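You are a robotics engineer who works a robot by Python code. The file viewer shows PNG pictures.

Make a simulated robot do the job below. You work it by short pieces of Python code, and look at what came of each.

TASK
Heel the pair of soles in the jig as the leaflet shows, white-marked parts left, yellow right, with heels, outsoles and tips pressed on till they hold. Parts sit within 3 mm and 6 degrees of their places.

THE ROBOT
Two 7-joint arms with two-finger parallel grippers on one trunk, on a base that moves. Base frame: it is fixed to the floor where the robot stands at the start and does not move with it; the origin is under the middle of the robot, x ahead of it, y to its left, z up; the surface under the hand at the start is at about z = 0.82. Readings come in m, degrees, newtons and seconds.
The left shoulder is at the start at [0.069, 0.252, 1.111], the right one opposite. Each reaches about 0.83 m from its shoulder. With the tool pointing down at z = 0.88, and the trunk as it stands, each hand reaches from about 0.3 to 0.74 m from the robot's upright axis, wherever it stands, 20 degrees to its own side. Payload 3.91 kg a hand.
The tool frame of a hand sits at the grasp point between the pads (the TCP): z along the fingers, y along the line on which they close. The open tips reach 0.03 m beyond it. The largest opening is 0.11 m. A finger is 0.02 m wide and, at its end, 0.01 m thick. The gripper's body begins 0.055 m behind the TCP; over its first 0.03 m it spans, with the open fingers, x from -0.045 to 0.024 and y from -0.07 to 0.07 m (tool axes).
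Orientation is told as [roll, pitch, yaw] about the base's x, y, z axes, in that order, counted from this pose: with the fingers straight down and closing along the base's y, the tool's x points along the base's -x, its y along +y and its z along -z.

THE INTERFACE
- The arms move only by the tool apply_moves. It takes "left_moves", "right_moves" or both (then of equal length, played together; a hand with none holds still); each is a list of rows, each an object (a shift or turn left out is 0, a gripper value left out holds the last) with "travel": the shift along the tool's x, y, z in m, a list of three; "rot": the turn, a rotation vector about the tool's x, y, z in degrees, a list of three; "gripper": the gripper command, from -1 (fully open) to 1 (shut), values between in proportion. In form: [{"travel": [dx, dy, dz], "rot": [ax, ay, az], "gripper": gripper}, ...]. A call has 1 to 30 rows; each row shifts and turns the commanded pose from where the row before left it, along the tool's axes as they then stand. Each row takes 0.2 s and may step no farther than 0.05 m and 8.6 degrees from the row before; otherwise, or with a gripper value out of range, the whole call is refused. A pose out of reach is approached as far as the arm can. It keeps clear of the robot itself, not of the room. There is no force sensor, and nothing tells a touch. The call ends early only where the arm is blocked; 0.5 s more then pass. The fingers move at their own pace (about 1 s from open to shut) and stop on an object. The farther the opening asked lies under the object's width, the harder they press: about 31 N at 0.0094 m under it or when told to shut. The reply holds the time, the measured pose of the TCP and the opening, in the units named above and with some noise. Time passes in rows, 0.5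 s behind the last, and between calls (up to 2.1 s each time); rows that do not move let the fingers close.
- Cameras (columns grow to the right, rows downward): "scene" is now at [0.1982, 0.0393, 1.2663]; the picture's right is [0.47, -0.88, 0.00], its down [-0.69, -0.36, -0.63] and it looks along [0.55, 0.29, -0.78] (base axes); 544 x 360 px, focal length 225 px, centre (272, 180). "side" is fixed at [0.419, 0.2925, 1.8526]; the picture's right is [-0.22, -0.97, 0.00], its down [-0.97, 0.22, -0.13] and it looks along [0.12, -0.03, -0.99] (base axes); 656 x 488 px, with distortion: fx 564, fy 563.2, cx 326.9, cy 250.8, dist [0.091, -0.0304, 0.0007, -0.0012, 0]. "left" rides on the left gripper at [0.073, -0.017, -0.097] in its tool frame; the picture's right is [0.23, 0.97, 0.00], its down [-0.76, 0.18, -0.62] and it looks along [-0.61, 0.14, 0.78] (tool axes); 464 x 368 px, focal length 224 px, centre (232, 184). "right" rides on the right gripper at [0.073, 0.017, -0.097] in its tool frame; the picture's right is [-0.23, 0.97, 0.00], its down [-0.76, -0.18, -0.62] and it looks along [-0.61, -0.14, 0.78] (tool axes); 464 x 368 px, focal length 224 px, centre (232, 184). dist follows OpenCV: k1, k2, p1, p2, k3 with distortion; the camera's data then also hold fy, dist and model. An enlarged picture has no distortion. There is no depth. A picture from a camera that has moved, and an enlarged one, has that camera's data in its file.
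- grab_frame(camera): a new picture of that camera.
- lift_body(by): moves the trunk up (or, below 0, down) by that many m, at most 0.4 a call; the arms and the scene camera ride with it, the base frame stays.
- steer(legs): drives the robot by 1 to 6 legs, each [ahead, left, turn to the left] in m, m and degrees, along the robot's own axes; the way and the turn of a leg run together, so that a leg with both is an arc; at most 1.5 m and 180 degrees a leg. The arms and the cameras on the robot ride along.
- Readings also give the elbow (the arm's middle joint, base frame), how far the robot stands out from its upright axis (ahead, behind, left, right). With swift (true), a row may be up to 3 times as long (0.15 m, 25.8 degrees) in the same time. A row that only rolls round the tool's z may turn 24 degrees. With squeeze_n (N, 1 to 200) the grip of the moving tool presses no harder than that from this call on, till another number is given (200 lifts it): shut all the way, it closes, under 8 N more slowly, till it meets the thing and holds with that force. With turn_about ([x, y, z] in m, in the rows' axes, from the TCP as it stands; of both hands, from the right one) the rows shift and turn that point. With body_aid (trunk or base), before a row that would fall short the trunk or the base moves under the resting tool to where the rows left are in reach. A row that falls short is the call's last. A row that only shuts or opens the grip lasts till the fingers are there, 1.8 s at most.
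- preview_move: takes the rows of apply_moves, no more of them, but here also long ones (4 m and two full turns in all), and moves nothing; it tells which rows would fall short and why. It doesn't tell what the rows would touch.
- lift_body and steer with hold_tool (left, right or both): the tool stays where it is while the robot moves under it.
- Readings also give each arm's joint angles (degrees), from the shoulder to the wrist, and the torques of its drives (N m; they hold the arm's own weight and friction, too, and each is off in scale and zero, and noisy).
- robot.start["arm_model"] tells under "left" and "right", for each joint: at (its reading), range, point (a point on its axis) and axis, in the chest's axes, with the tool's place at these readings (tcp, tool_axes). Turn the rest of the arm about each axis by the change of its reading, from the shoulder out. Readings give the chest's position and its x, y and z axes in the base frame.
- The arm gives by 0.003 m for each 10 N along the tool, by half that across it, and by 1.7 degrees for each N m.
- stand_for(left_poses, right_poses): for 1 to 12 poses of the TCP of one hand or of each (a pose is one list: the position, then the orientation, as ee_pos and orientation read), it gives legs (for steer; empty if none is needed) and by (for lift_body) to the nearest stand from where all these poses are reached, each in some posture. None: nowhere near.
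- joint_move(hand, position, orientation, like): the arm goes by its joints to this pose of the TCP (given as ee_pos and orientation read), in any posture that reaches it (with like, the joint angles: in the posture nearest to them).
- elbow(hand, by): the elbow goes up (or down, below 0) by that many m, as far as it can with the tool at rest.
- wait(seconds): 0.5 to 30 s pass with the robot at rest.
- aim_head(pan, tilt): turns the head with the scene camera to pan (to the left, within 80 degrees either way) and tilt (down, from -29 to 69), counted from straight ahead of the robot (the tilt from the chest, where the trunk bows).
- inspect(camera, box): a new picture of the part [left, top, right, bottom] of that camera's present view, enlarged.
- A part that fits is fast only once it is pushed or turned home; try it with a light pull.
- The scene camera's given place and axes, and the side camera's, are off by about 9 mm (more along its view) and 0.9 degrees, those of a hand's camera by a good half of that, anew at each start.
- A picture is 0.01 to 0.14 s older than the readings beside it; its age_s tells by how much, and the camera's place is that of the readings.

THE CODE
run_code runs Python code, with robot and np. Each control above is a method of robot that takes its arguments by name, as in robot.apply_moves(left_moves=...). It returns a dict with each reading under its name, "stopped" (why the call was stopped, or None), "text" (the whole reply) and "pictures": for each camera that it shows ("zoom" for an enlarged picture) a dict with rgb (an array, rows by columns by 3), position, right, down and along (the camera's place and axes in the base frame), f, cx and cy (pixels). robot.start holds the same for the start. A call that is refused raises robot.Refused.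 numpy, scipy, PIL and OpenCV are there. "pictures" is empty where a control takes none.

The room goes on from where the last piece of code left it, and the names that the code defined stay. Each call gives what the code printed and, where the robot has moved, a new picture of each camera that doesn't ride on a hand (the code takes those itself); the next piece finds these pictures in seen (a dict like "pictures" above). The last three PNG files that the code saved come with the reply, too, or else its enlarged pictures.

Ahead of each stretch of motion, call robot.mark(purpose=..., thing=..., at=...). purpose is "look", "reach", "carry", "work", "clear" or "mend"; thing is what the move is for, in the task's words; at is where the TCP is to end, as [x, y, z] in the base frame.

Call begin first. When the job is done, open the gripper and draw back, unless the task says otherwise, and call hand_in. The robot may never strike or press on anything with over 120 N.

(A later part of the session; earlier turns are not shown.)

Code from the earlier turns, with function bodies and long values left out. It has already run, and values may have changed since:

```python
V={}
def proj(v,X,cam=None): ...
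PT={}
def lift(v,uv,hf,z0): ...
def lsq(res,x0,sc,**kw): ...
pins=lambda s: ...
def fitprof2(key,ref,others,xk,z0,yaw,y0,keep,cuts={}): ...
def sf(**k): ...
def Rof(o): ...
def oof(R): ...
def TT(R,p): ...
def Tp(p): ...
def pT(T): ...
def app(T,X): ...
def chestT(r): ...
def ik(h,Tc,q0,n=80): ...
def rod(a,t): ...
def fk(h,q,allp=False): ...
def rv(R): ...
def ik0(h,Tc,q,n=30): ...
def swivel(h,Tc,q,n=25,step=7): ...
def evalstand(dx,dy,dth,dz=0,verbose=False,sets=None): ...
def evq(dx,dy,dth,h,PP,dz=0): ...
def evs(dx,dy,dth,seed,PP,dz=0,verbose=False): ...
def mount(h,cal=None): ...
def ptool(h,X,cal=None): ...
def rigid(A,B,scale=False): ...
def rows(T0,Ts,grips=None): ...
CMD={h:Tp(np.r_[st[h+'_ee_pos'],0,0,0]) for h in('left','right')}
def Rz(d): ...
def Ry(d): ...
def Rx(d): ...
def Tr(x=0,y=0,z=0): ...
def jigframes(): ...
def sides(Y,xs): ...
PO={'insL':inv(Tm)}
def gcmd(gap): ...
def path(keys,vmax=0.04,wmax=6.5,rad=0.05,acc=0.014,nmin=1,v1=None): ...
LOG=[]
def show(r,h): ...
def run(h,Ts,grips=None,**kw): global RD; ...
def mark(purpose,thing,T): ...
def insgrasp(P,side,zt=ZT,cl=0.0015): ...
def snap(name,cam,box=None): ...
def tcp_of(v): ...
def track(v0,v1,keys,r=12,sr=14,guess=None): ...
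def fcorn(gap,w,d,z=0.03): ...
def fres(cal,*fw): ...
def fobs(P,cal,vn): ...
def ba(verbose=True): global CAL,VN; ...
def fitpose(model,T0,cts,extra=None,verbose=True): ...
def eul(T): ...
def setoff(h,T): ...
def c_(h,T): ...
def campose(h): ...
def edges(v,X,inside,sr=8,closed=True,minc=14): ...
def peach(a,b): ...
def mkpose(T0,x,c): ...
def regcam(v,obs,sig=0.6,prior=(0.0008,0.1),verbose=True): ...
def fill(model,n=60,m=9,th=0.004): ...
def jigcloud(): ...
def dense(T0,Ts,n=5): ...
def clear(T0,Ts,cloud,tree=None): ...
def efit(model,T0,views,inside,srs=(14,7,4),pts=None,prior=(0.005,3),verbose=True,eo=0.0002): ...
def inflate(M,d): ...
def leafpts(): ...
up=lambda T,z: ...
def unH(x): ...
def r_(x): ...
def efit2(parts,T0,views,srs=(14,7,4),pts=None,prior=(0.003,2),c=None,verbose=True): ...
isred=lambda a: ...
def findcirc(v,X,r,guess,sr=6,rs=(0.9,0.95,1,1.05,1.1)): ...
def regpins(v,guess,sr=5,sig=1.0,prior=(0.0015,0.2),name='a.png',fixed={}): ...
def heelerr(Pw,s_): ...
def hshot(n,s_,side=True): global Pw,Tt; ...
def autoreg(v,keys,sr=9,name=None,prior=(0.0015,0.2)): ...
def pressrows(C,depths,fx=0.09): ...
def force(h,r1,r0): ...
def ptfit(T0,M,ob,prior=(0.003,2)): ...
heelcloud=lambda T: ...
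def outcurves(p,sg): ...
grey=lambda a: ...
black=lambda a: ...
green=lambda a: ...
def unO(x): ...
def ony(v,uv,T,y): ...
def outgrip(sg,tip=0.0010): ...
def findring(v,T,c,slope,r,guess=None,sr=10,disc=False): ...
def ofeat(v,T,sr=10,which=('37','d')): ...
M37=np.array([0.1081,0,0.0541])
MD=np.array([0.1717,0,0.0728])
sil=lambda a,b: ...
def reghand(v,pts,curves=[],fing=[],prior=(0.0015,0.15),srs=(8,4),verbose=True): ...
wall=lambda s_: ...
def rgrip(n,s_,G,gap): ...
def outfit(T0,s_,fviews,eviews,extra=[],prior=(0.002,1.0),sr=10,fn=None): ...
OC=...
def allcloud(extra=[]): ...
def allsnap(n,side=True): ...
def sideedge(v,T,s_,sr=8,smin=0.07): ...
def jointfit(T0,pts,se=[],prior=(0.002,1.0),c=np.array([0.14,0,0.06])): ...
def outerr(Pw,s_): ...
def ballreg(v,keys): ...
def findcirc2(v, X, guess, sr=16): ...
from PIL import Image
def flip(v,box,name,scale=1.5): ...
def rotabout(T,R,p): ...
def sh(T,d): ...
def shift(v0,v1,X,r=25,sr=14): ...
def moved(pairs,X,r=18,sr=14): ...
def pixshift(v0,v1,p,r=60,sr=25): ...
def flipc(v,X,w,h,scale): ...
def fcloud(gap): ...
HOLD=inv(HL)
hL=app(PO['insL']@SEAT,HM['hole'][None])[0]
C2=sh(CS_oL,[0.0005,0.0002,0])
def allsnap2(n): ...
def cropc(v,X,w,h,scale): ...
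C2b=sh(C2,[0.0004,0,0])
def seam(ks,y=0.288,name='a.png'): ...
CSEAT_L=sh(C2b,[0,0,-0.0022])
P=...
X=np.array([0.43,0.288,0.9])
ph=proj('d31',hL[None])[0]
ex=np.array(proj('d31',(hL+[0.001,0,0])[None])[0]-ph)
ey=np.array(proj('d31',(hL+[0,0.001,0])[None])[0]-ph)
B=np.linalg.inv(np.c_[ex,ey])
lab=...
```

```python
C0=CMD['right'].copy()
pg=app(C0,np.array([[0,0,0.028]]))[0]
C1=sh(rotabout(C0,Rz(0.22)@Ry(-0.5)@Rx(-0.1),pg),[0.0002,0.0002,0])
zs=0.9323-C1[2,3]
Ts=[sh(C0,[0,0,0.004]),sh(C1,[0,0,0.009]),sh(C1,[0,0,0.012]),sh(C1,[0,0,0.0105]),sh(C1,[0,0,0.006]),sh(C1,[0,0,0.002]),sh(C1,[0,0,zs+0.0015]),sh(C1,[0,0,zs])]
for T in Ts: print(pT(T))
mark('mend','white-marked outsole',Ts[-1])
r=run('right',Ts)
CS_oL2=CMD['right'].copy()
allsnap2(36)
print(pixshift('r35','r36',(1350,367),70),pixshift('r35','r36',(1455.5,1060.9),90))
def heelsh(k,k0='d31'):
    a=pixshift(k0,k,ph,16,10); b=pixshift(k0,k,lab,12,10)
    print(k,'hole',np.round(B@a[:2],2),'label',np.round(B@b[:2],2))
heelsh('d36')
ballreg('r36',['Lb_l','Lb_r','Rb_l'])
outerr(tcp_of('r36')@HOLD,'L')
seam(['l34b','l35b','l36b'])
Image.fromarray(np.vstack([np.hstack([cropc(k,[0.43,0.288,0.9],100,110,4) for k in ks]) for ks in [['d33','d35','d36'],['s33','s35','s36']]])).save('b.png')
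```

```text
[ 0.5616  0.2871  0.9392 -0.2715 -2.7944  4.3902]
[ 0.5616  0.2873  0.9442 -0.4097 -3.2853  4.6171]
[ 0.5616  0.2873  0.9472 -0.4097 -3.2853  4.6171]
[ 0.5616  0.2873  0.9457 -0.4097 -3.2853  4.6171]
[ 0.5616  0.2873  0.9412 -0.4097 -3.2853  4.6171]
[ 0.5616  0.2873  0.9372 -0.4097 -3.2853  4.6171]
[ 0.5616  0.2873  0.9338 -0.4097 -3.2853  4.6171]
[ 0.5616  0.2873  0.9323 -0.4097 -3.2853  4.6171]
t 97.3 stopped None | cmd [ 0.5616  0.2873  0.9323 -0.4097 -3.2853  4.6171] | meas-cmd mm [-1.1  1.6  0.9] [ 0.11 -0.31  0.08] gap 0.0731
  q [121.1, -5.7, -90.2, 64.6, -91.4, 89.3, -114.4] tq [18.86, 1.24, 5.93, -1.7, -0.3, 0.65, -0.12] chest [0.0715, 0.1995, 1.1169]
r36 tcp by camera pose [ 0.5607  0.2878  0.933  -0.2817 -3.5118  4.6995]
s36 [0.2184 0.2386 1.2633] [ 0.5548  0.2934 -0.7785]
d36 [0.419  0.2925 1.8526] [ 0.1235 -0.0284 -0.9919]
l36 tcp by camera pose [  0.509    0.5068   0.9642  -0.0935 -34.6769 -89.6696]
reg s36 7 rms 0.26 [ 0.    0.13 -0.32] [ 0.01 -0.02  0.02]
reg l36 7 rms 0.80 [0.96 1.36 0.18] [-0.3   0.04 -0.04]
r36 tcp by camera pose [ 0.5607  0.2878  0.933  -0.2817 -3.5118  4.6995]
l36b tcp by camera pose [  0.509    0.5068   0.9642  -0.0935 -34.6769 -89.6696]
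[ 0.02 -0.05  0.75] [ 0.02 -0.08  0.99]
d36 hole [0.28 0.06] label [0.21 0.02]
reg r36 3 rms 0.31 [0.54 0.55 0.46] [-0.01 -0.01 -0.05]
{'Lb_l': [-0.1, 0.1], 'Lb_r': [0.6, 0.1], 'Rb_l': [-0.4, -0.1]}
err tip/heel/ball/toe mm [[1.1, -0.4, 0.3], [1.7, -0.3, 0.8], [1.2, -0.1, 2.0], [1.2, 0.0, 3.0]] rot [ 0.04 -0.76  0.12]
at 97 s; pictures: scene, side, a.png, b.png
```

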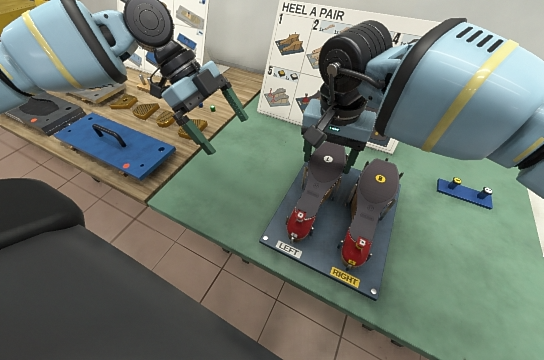

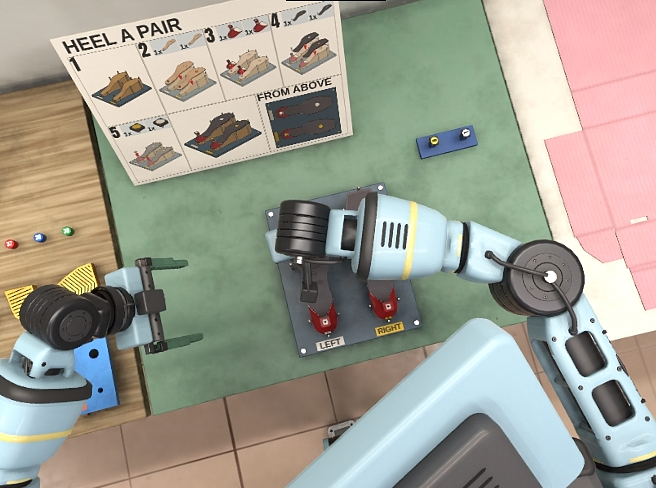

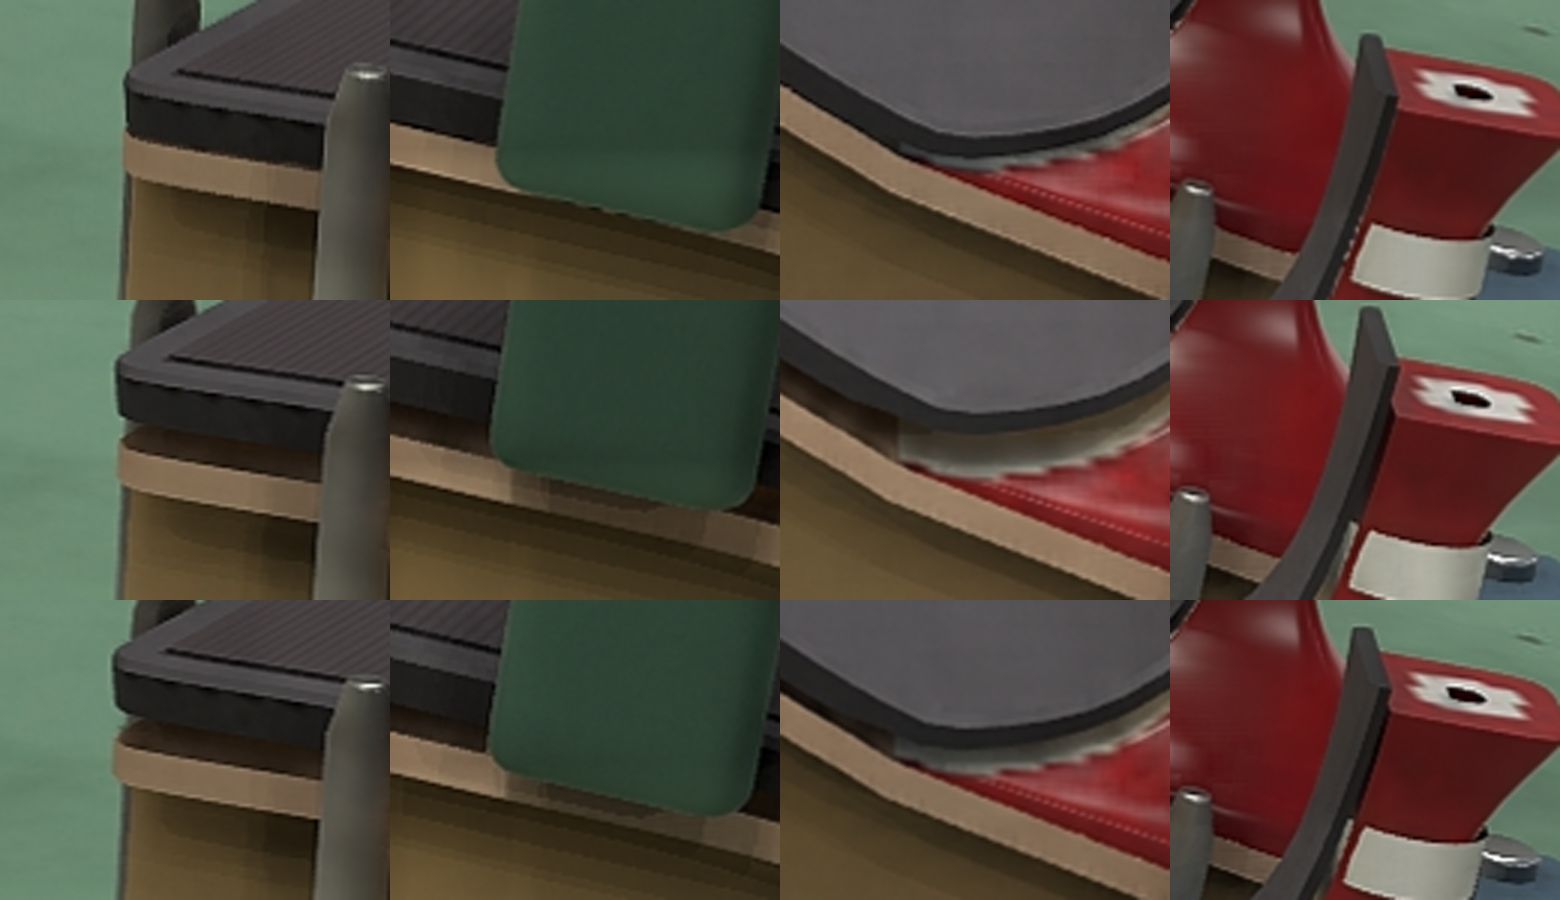

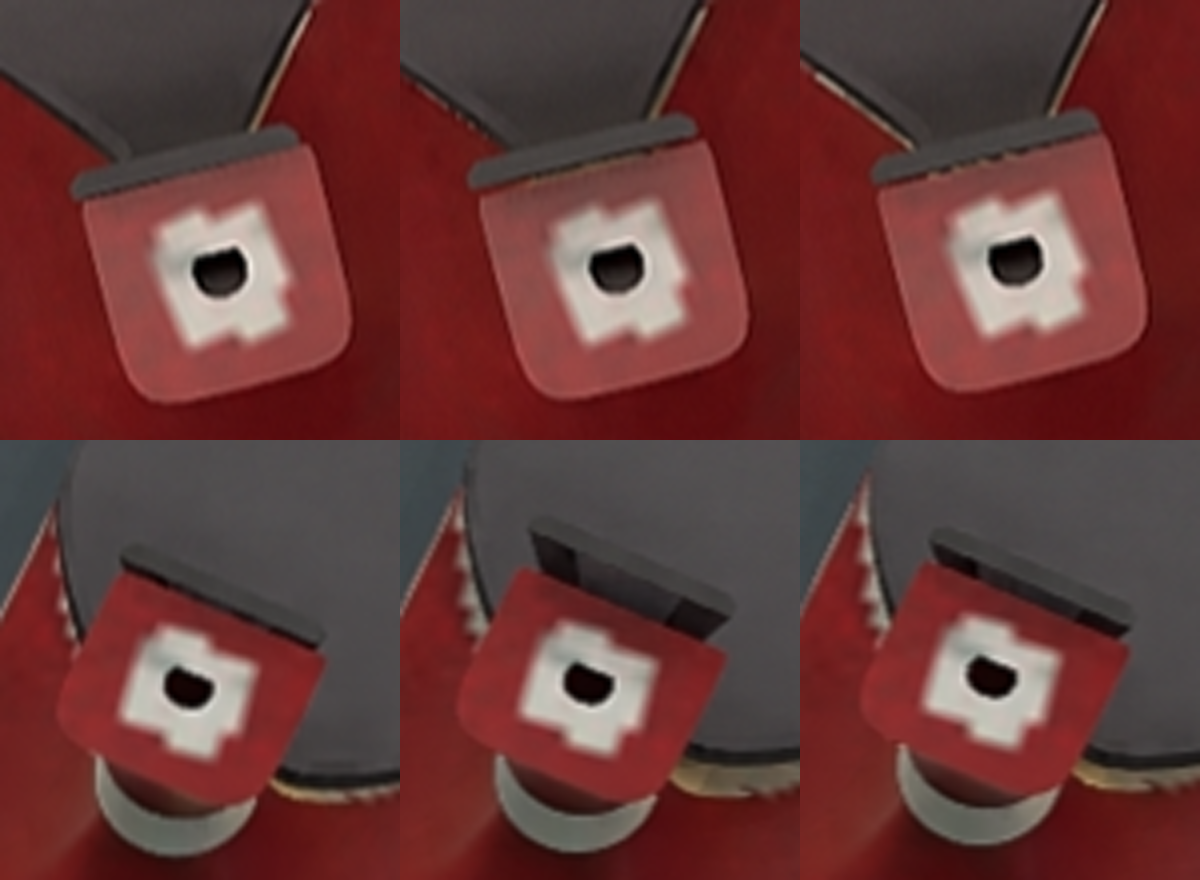

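```python
pg=app(CS_oL2,np.array([[0,0,0.028]]))[0]
C2=sh(rotabout(CS_oL2,Ry(0.15),pg),[-0.0002,0,0])
P=pressrows(C2,[0.002,0.0045,0.007,0.009,0.010,0.010])
mark('work','white-marked outsole',P[-1])
r=run('right',P)
print(force('right',LOG[-1][2],LOG[-2][2]))
allsnap2(37)
print(pixshift('r36','r37',(1350,367),70),pixshift('r36','r37',(1455.5,1060.9),90))
heelsh('d37')
seam(['l34b','l36b','l37b'])
```

```text
t 98.7 stopped None | cmd [ 0.5624  0.2873  0.9223 -0.3976 -3.1358  4.6164] | meas-cmd mm [-2.8  1.3  8.2] [ 0.4  -0.16  0.08] gap 0.0731
  q [120.7, -5.8, -90.1, 64.0, -91.4, 89.1, -115.0] tq [11.47, -0.08, 1.66, -1.72, -0.44, 0.06, -0.1] chest [0.0701, 0.1991, 1.118]
(array([  2.2275,   3.8246, -16.5725]), array([ 0.4728,  0.0094,  0.2926, -0.008 , -0.0097, -0.0046,  0.    ]), array([-7.39, -1.32, -4.27, -0.02, -0.14, -0.59,  0.02]))
r37 tcp by camera pose [ 0.5622  0.2889  0.9311  0.0911 -3.1937  4.8367]
s37 [0.217  0.2381 1.2636] [ 0.5558  0.2936 -0.7778]
d37 [0.419  0.2925 1.8526] [ 0.1235 -0.0284 -0.9919]
l37 tcp by camera pose [  0.5083   0.5066   0.9659   0.0562 -34.7814 -89.7737]
reg s37 7 rms 0.20 [-0.14  0.13 -0.25] [ 0.01 -0.02  0.01]
reg l37 7 rms 0.58 [ 0.83  0.64 -1.03] [-0.19  0.12 -0.05]
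r37 tcp by camera pose [ 0.5622  0.2889  0.9311  0.0911 -3.1937  4.8367]
l37b tcp by camera pose [  0.5083   0.5066   0.9659   0.0562 -34.7814 -89.7737]
[-0.01 -0.63  0.84] [ 0.15 -0.37  0.99]
d37 hole [ 0.07 -0.  ] label [ 0.02 -0.02]
at 99 s; pictures: scene, side, a.png
```

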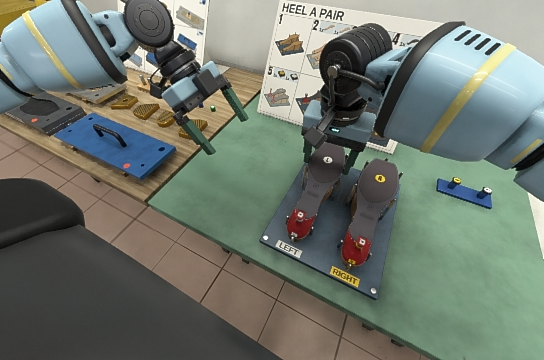

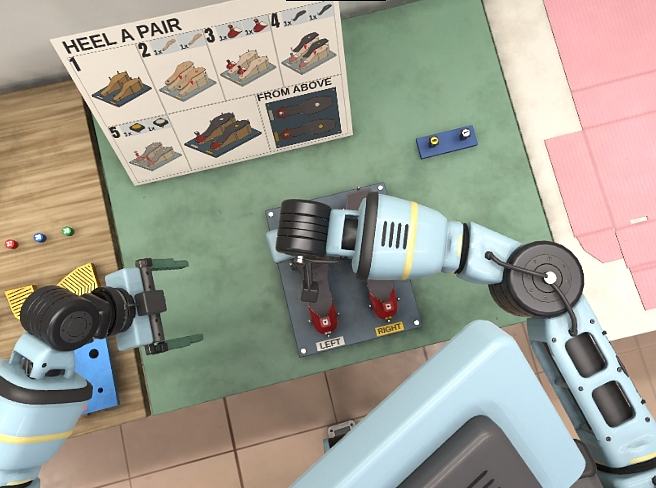

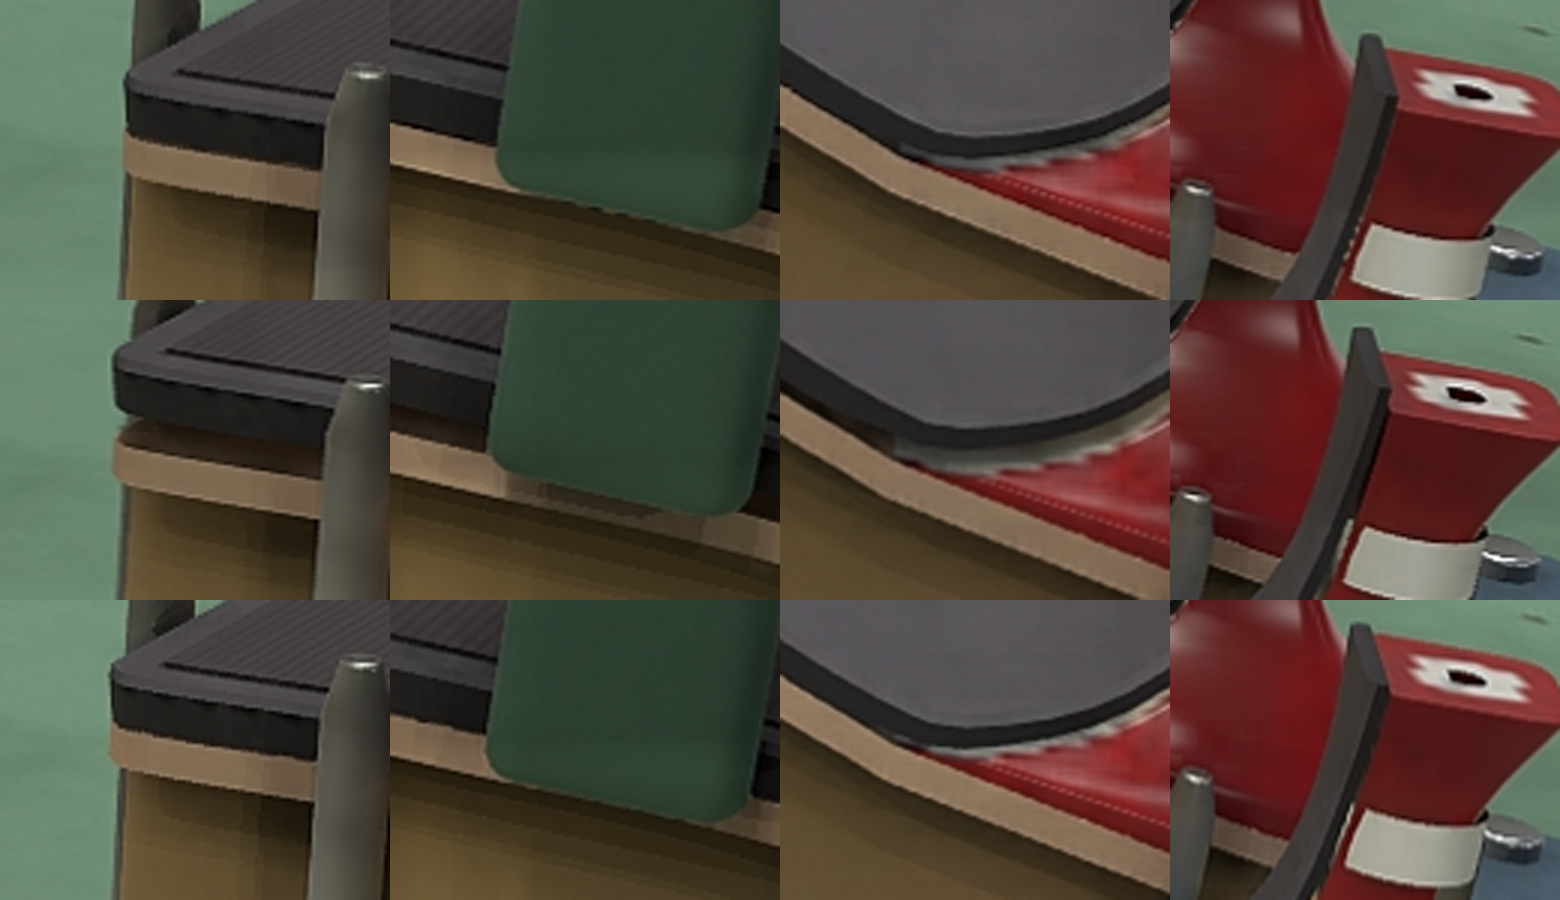

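```python
C0=CMD['right'].copy()
pg=app(C0,np.array([[0,0,0.028]]))[0]
Ts=[sh(rotabout(C0,Ry(-a),pg),[0,0,-d]) for a,d in [(0.4,0.0005),(0.8,0.001),(1.1,0.001),(1.1,0.001)]]
mark('work','white-marked outsole',Ts[-1])
r=run('right',Ts)
print(force('right',LOG[-1][2],LOG[-3][2]))
allsnap2(38)
print(pixshift('r37','r38',(1350,367),70),pixshift('r37','r38',(1455.5,1060.9),90))
heelsh('d38')
seam(['l36b','l37b','l38b'])
```

```text
t 99.6 stopped None | cmd [ 0.5618  0.2873  0.9213 -0.4864 -4.2322  4.6221] | meas-cmd mm [-2.7  1.2  9. ] [ 0.69 -0.07  0.18] gap 0.0731
  q [120.8, -5.2, -90.3, 65.4, -92.1, 88.4, -114.1] tq [12.1, 0.0, 0.85, -0.87, -0.37, 0.03, -0.11] chest [0.07, 0.1991, 1.118]
(array([  0.5343,   2.3868, -15.6516]), array([ 0.4729,  0.01  ,  0.2971, -0.0092, -0.0127, -0.0063,  0.    ]), array([-6.76, -1.24, -5.08,  0.83, -0.07, -0.62,  0.01]))
r38 tcp by camera pose [ 0.5606  0.2884  0.9308  0.1699 -4.239   4.8347]
s38 [0.2169 0.2382 1.2636] [ 0.5558  0.2936 -0.7777]
d38 [0.419  0.2925 1.8526] [ 0.1235 -0.0284 -0.9919]
l38 tcp by camera pose [  0.5082   0.5066   0.9661   0.0828 -34.7828 -89.7858]
reg s38 7 rms 0.22 [-0.14  0.11 -0.27] [ 0.   -0.02  0.01]
reg l38 7 rms 0.68 [ 1.01  0.68 -0.95] [-0.18  0.12 -0.06]
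r38 tcp by camera pose [ 0.5606  0.2884  0.9308  0.1699 -4.239   4.8347]
l38b tcp by camera pose [  0.5082   0.5066   0.9661   0.0828 -34.7828 -89.7858]
[-0.78 -1.12  0.91] [ 0.02 -0.94  0.99]
d38 hole [0.06 0.01] label [ 0.01 -0.01]
at 100 s; pictures: scene, side, a.png
```

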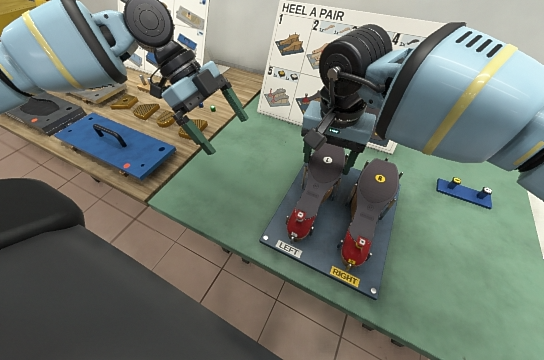

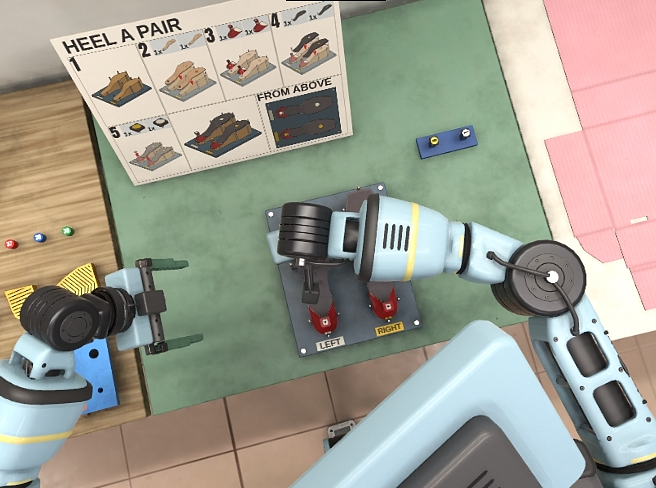

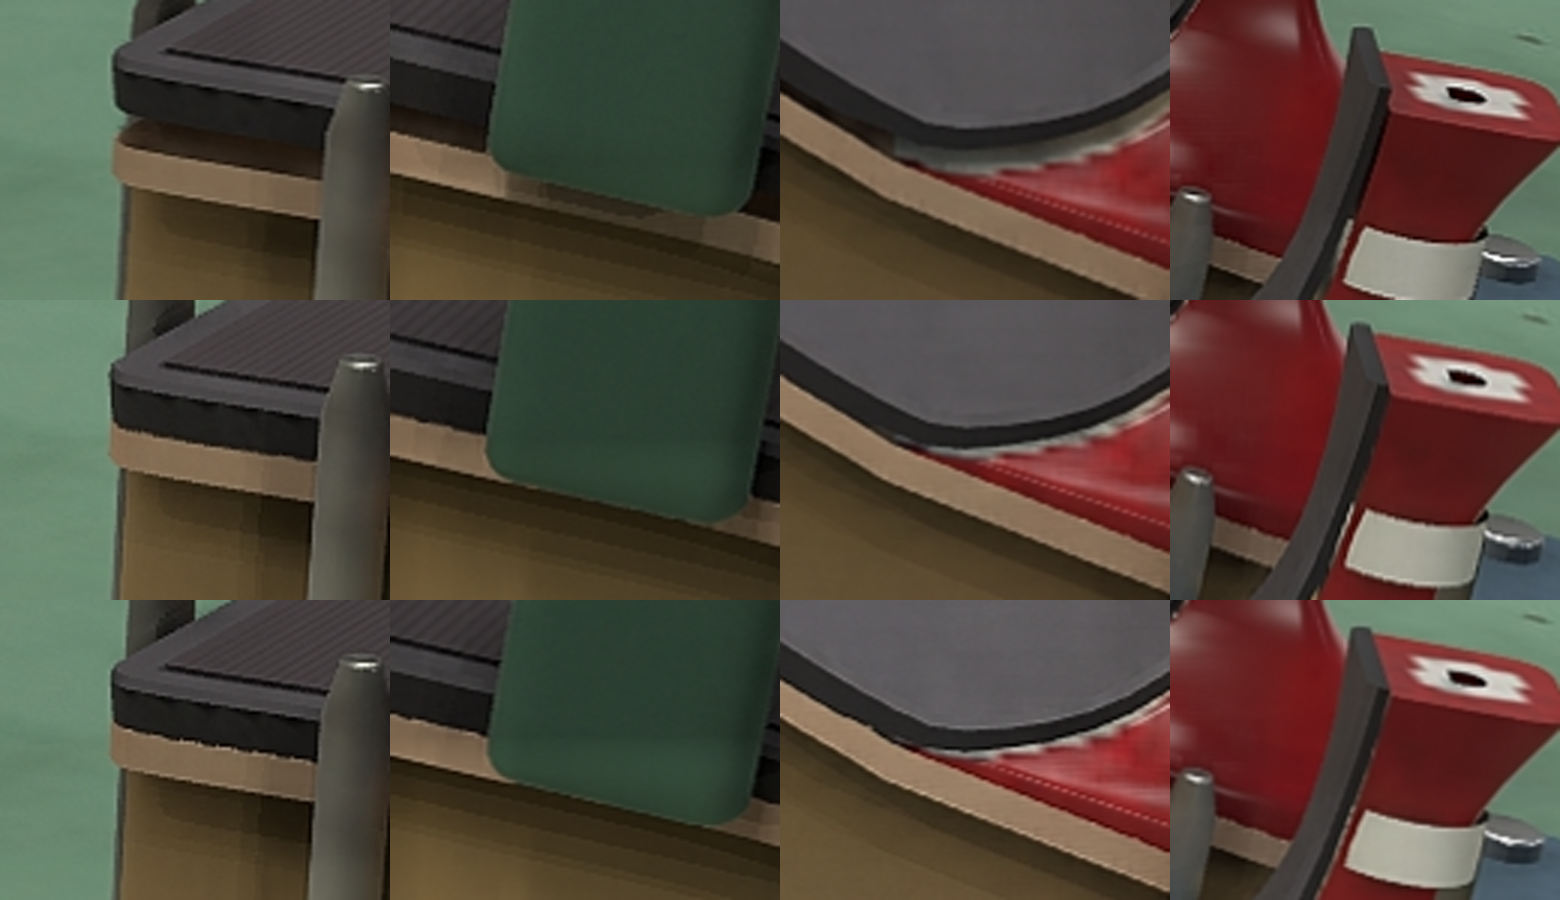

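```python
C0=CMD['right'].copy()
dz=0.9310-C0[2,3]
CSEAT_L=sh(C0,[-0.09*dz,0,dz]); print(pT(CSEAT_L))
P=pressrows(CSEAT_L,[0.006,0.002])+[sh(CSEAT_L,[0,0,0.001]),sh(CSEAT_L,[0,0,0.003]),sh(CSEAT_L,[0,0,0.0045]),sh(CSEAT_L,[0,0,0.0045])]
mark('work','white-marked outsole',P[-1])
r=run('right',P)
allsnap2(39)
print(pixshift('r38','r39',(1350,367),70),pixshift('r38','r39',(1455.5,1060.9),90))
heelsh('d39')
moved([('s38','s39'),('d38','d39')],hL,14,25)
seam(['l38b','l39b'])
flip('l39b',[850,800,1850,1350],'b.png',1.55)
```

```text
[ 0.561   0.2873  0.931  -0.4864 -4.2322  4.6221]
t 100.9 stopped None | cmd [ 0.561   0.2873  0.9355 -0.4864 -4.2322  4.6221] | meas-cmd mm [-1.1 -0.1 -2. ] [0.09 0.03 0.18] gap 0.0731
  q [121.3, -5.3, -90.3, 65.7, -91.9, 89.0, -113.8] tq [20.02, 0.64, 6.74, -0.99, -0.43, 0.86, -0.09] chest [0.0707, 0.2001, 1.1171]
r39 tcp by camera pose [ 0.5599  0.288   0.9325 -0.256  -4.2154  4.8673]
s39 [0.2187 0.2387 1.2632] [ 0.5547  0.2933 -0.7787]
d39 [0.419  0.2925 1.8526] [ 0.1235 -0.0284 -0.9919]
l39 tcp by camera pose [  0.5085   0.5075   0.9656   0.013  -34.7997 -89.7835]
reg s39 8 rms 0.24 [-0.14  0.15 -0.22] [ 0.   -0.02  0.  ]
reg l39 7 rms 0.67 [ 2.    0.32 -0.71] [-0.18  0.13 -0.03]
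r39 tcp by camera pose [ 0.5599  0.288   0.9325 -0.256  -4.2154  4.8673]
l39b tcp by camera pose [  0.5085   0.5075   0.9656   0.013  -34.7997 -89.7835]
[-0.4   0.03  0.98] [-0.3  -0.01  1.  ]
d39 hole [-0.02  0.14] label [-0.01  0.05]
moved mm [-0.08  0.15 -0.02] res [ 0.1  0.  -0.1  0. ] ncc [0.98, 0.97]
at 101 s; pictures: scene, side, a.png, b.png
```

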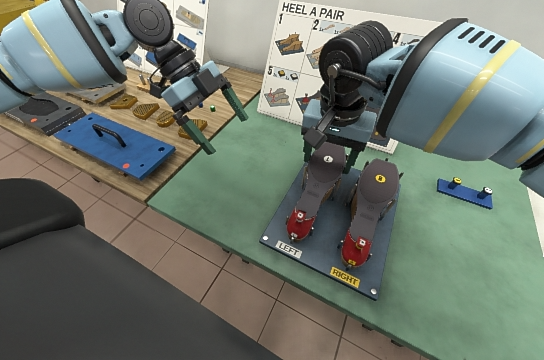

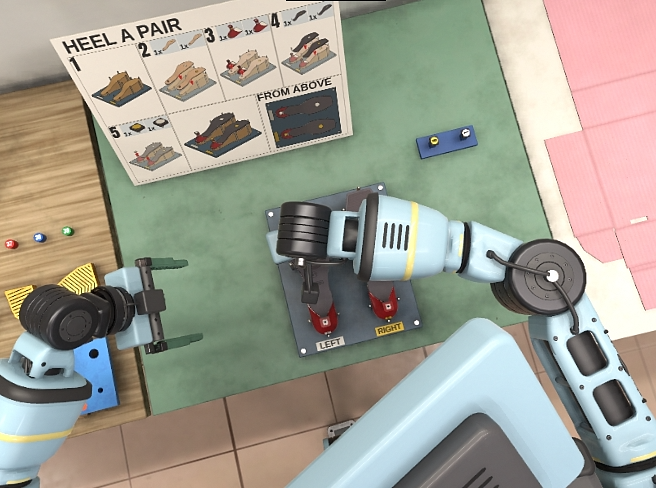

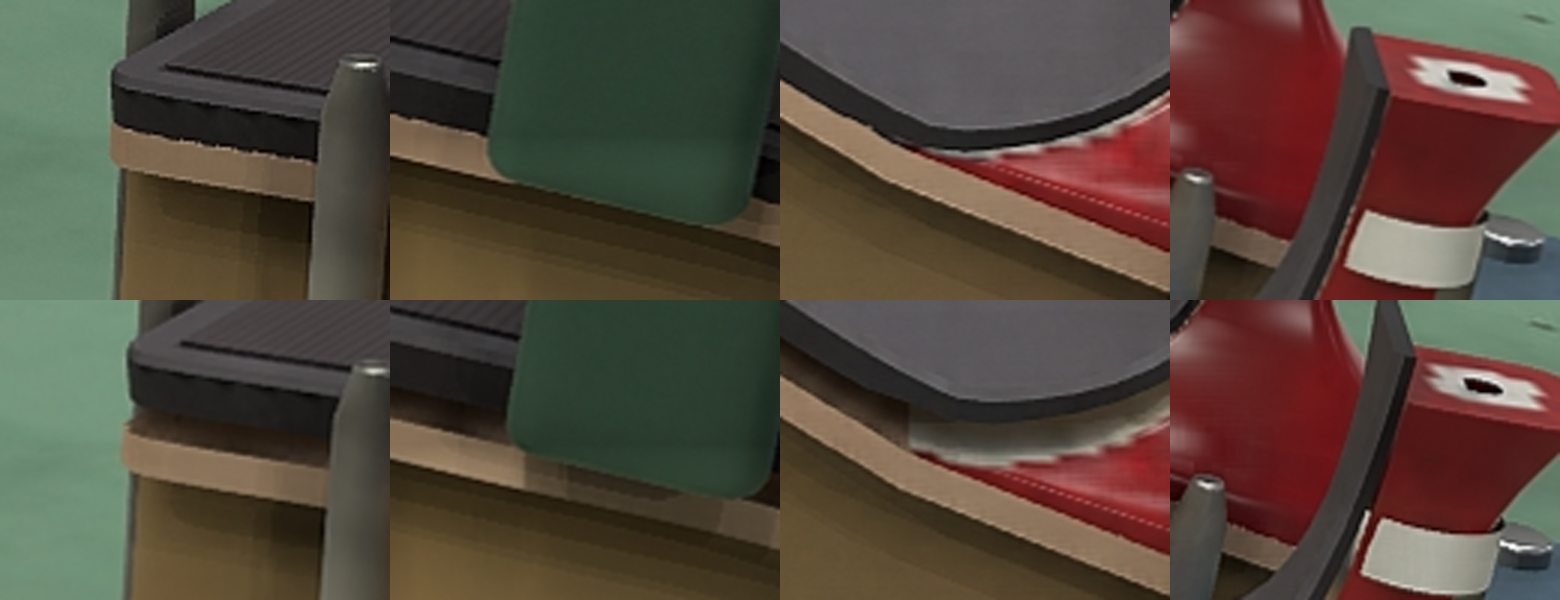

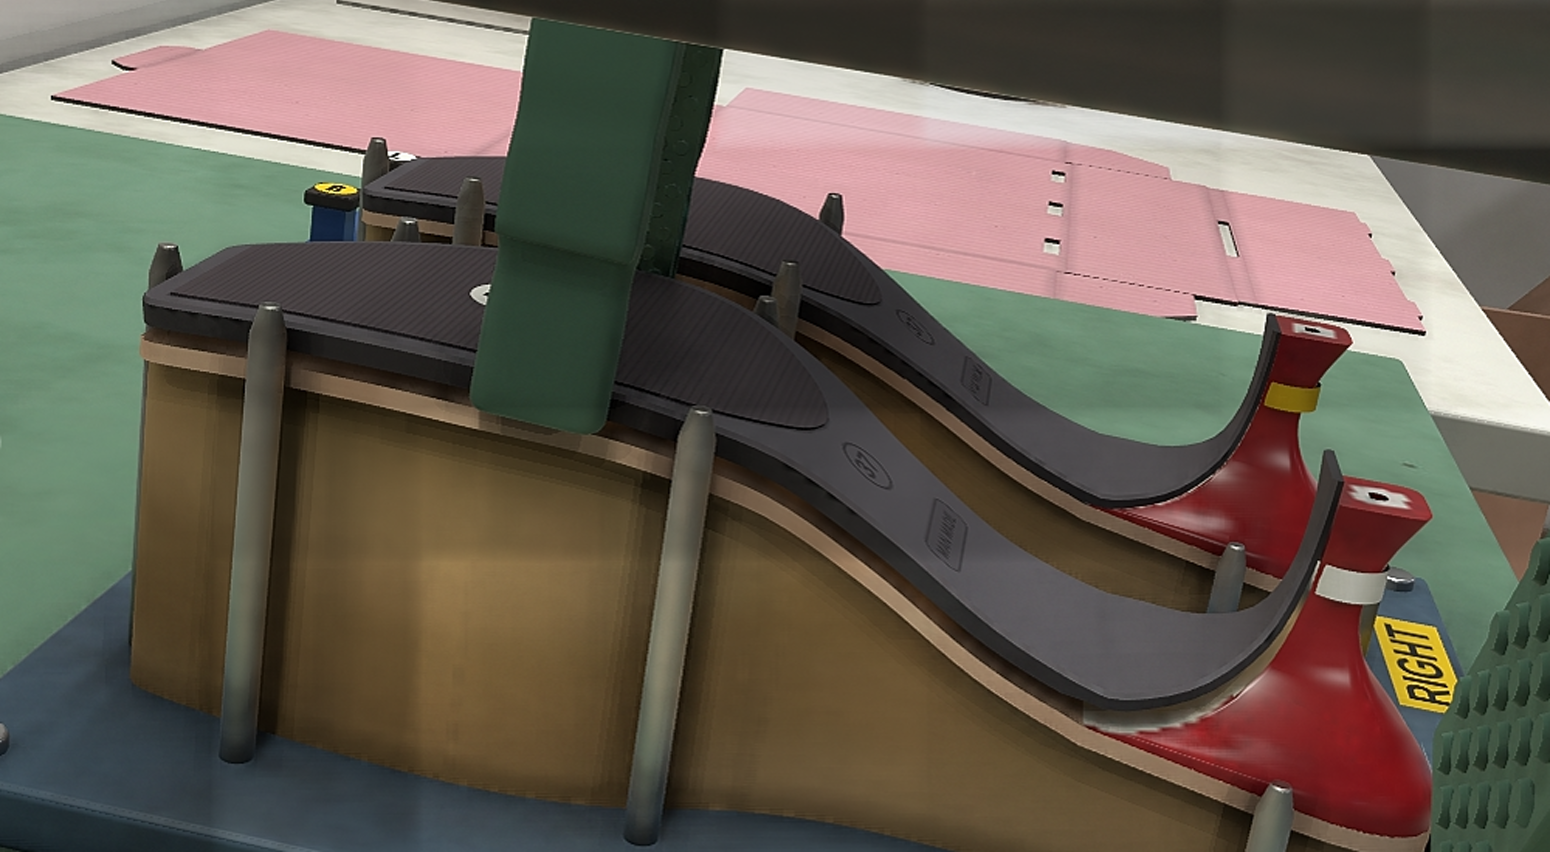

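```python
print(V['l39b']['position'],V['l39b']['along'])
Image.fromarray(np.vstack([flipc('l39b',[0.44,0.31,0.868],330,260,4.5),])).save('a.png')
Image.fromarray(np.vstack([flipc('l39b',[0.44,0.20,0.872],230,190,6.4),])).save('b.png')
# R: how far did each place go down from 26 to 27/29
pts={'toe':[0.225,0.012,0.064],'tread rear':[0.120,0.0,0.062],'37':list(M37),'manmade':[0.088,0,0.043],'valley':[0.06,0.022,0.03],'tongue':[0.032,0.008,0.0685]}
def dz(v0,v1,T,ref):
    out={}
    r0=np.mean([shift(v0,v1,PT[k],10,12)[0]-proj(v1,PT[k][None])[0] for k in ref],0)
    for k,p in pts.items():
        X=app(T,np.array([p]))[0]
        q,c=shift(v0,v1,X,12,16); d=q-proj(v1,X[None])[0]-r0
        Bm=np.c_[proj(v1,(X+[0.001,0,0])[None])[0]-proj(v1,X[None])[0],proj(v1,(X+[0,0,0.001])[None])[0]-proj(v1,X[None])[0]]
        out[k]=(np.round(np.linalg.solve(Bm,d),2).tolist(),round(float(c),2))
    print(v0,v1,out)
for a,b in [('l26','l27'),('l27','l28'),('l27','l29')]: dz(a,b,PO['insR'],['Lt_l','Lb_l'])
for a,b in [('l32b','l33b'),('l33b','l34b'),('l34b','l35b'),('l34b','l36b'),('l36b','l37b'),('l37b','l38b'),('l38b','l39b')]: dz(a,b,PO['insL'],['Lt0','Lh_l','Rb_r'])
```

```text
[0.491  0.6227 1.0036] [ 0.1457 -0.9444 -0.2949]
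l26 l27 {'toe': ([3.09, -0.9], 0.83), 'tread rear': ([-0.02, -1.17], 0.87), '37': ([-0.25, -1.31], 0.67), 'manmade': ([-0.18, -1.31], 0.77), 'valley': ([-2.45, -0.44], 0.82), 'tongue': ([-0.02, -0.04], 0.97)}
l27 l28 {'toe': ([-1.07, 1.67], 0.92), 'tread rear': ([3.52, 4.12], 0.83), '37': ([-2.69, 0.07], 0.51), 'manmade': ([-4.47, -0.2], 0.82), 'valley': ([0.19, 2.11], 0.98), 'tongue': ([0.25, 0.77], 0.87)}
l27 l29 {'toe': ([-0.17, 0.04], 0.96), 'tread rear': ([5.54, 1.79], 0.42), '37': ([0.01, -0.01], 0.73), 'manmade': ([-0.01, 0.11], 0.87), 'valley': ([0.46, 0.17], 0.95), 'tongue': ([0.2, -0.04], 0.97)}
l32b l33b {'toe': ([-3.99, -2.88], 0.49), 'tread rear': ([1.43, -2.01], 0.9), '37': ([-0.09, -1.8], 0.85), 'manmade': ([-0.17, 0.15], 0.92), 'valley': ([-2.21, -0.63], 0.76), 'tongue': ([0.13, -0.05], 0.92)}
l33b l34b {'toe': ([-0.11, -0.21], 0.97), 'tread rear': ([0.93, -0.17], 0.86), '37': ([0.14, 0.01], 0.94), 'manmade': ([0.11, -0.02], 0.97), 'valley': ([-0.01, 0.08], 0.96), 'tongue': ([0.3, 0.0], 0.96)}
l34b l35b {'toe': ([0.84, 2.14], 0.98), 'tread rear': ([0.6, 2.77], 0.9), '37': ([0.62, 2.83], 0.97), 'manmade': ([0.51, 1.7], 0.9), 'valley': ([0.38, 3.03], 0.89), 'tongue': ([0.42, 0.34], 0.8)}
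l34b l36b {'toe': ([1.2, 2.57], 0.98), 'tread rear': ([0.86, 1.9], 0.84), '37': ([1.08, 1.84], 0.95), 'manmade': ([1.18, 0.57], 0.92), 'valley': ([1.01, 1.42], 0.91), 'tongue': ([0.91, 0.58], 0.92)}
l36b l37b {'toe': ([-4.4, -2.57], 0.57), 'tread rear': ([-0.25, -2.12], 0.86), '37': ([-0.43, -2.1], 0.87), 'manmade': ([-0.57, -0.6], 0.94), 'valley': ([0.01, -1.48], 0.63), 'tongue': ([-0.3, -0.05], 0.93)}
l37b l38b {'toe': ([-2.18, -0.14], 0.97), 'tread rear': ([-0.1, -0.27], 0.97), '37': ([-0.05, -0.21], 0.94), 'manmade': ([-0.05, -0.45], 0.97), 'valley': ([-0.53, -0.12], 0.95), 'tongue': ([-0.01, -0.03], 0.98)}
l38b l39b {'toe': ([-0.29, 2.86], 0.98), 'tread rear': ([-0.32, 3.25], 0.83), '37': ([-0.18, 3.35], 0.83), 'manmade': ([-0.42, 2.32], 0.88), 'valley': ([-0.76, 3.25], 0.67), 'tongue': ([-0.62, -0.11], 0.8)}
at 101 s; pictures: a.png, b.png
```

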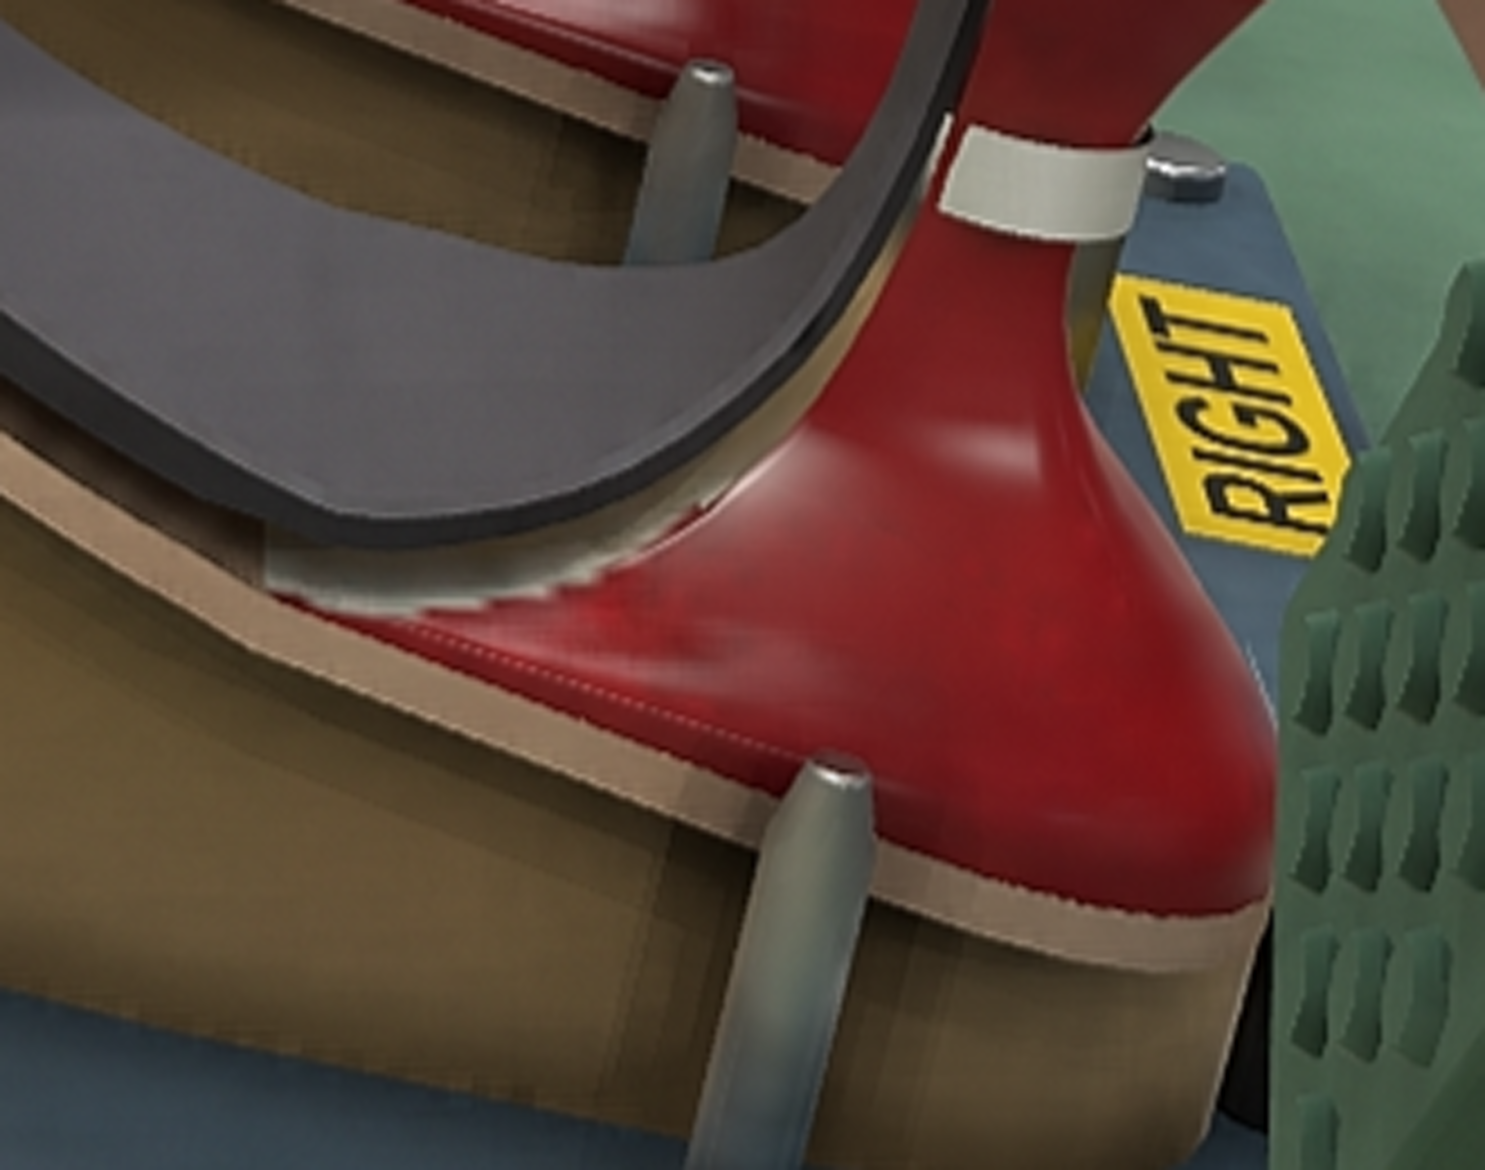

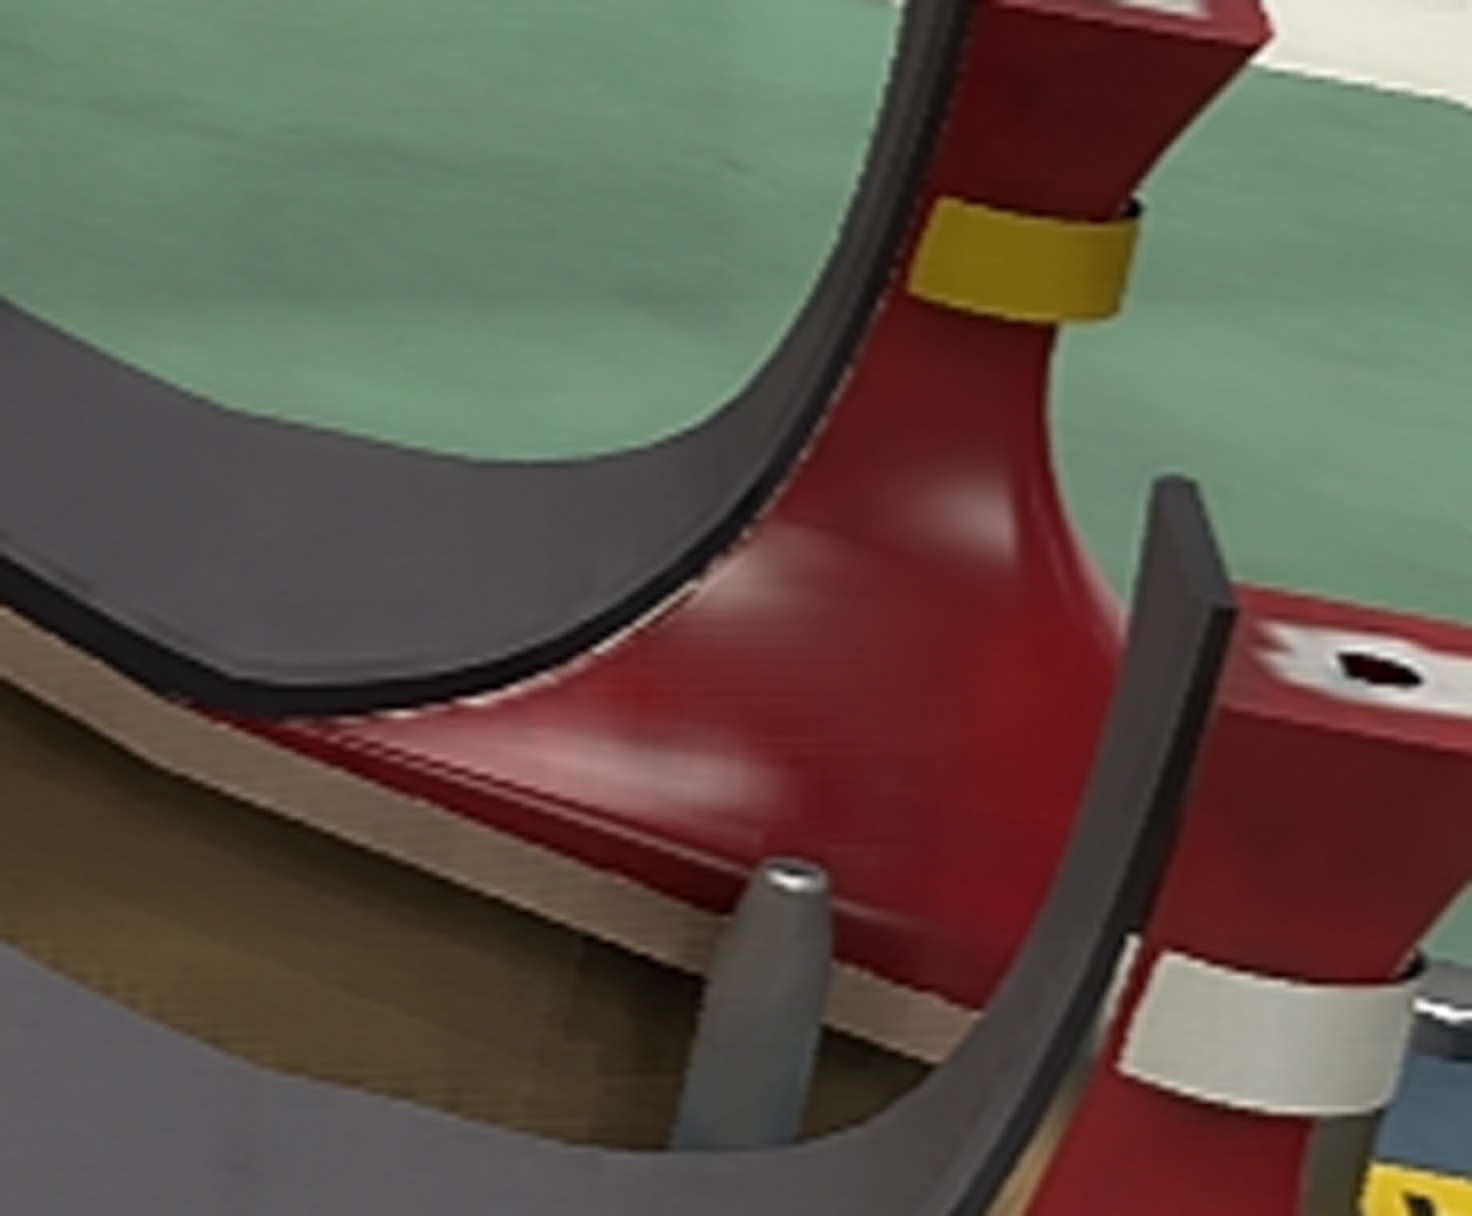

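```python
C0=CMD['right'].copy()
pg=app(C0,np.array([[0,0,0.028]]))[0]
C1=sh(rotabout(C0,Ry(-0.4),pg),[0.0006,0,0])
zs=0.9325-C1[2,3]
TsA=[sh(C0,[0.0003,0,0.004]),sh(C1,[0,0,0.009]),sh(C1,[0,0,0.0115]),sh(C1,[0,0,0.010]),sh(C1,[0,0,0.0055]),sh(C1,[0,0,0.0015]),sh(C1,[0,0,zs+0.0012]),sh(C1,[0,0,zs])]
CLAY=TsA[-1]
# outsole top surface along the centre line
print(np.round(OC['L'][np.abs(OC['L'][:,1])<0.004][:,[0,2]],4)[:60].tolist())
ss=np.array([0.06,0.07,0.08,0.09,0.10,0.11,0.12,0.13])
for s0 in ss:
    m=np.abs(OC['L'][:,0]-s0)<0.003
    print(s0,np.round(OC['L'][m][:,1].min(),4),np.round(OC['L'][m][:,1].max(),4),np.round(OC['L'][m][:,2].mean(),4))
```

```text
[[0.2238, 0.0646], [0.2277, 0.0641], [0.2315, 0.0637], [0.0657, 0.0284], [0.0696, 0.0296], [0.0734, 0.0309], [0.0773, 0.0323], [0.0811, 0.0339], [0.085, 0.0358], [0.0888, 0.0379], [0.0927, 0.0402], [0.0966, 0.0425], [0.1004, 0.0448], [0.1043, 0.0471], [0.1081, 0.0494], [0.112, 0.0518], [0.1158, 0.0541], [0.1197, 0.0563], [0.1236, 0.0582], [0.1274, 0.0599], [0.1313, 0.0614], [0.1351, 0.0628], [0.139, 0.064], [0.1428, 0.065], [0.1467, 0.0658], [0.1505, 0.0664], [0.1544, 0.0669], [0.1583, 0.0672], [0.1621, 0.0673], [0.166, 0.0675], [0.1698, 0.0676], [0.1737, 0.0677], [0.1775, 0.0677], [0.1814, 0.0677], [0.1853, 0.0676], [0.1891, 0.0675], [0.193, 0.0674], [0.1968, 0.0672], [0.2007, 0.0671], [0.2045, 0.0668], [0.2084, 0.0665], [0.2122, 0.0661], [0.2161, 0.0656], [0.22, 0.0651], [0.2238, 0.0646], [0.2277, 0.0641], [0.2315, 0.0637], [0.1004, 0.0448], [0.1043, 0.0471], [0.1081, 0.0494], [0.112, 0.0518], [0.1158, 0.0541], [0.1197, 0.0563], [0.1236, 0.0582], [0.2315, 0.0637], [0.2315, 0.0637], [0.0311, 0.0702], [0.0311, 0.0627], [0.0314, 0.0546], [0.0324, 0.0494]]
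0.06 -0.022 0.022 0.0282
0.07 -0.0218 0.0221 0.0296
0.08 -0.0213 0.0212 0.0331
0.09 -0.0213 0.0201 0.039
0.1 -0.0226 0.0195 0.0448
0.11 -0.0264 0.021 0.0506
0.12 -0.0297 0.0232 0.0563
0.13 -0.0345 0.0287 0.0607
at 101 s; pictures: none, as the robot has not moved
```

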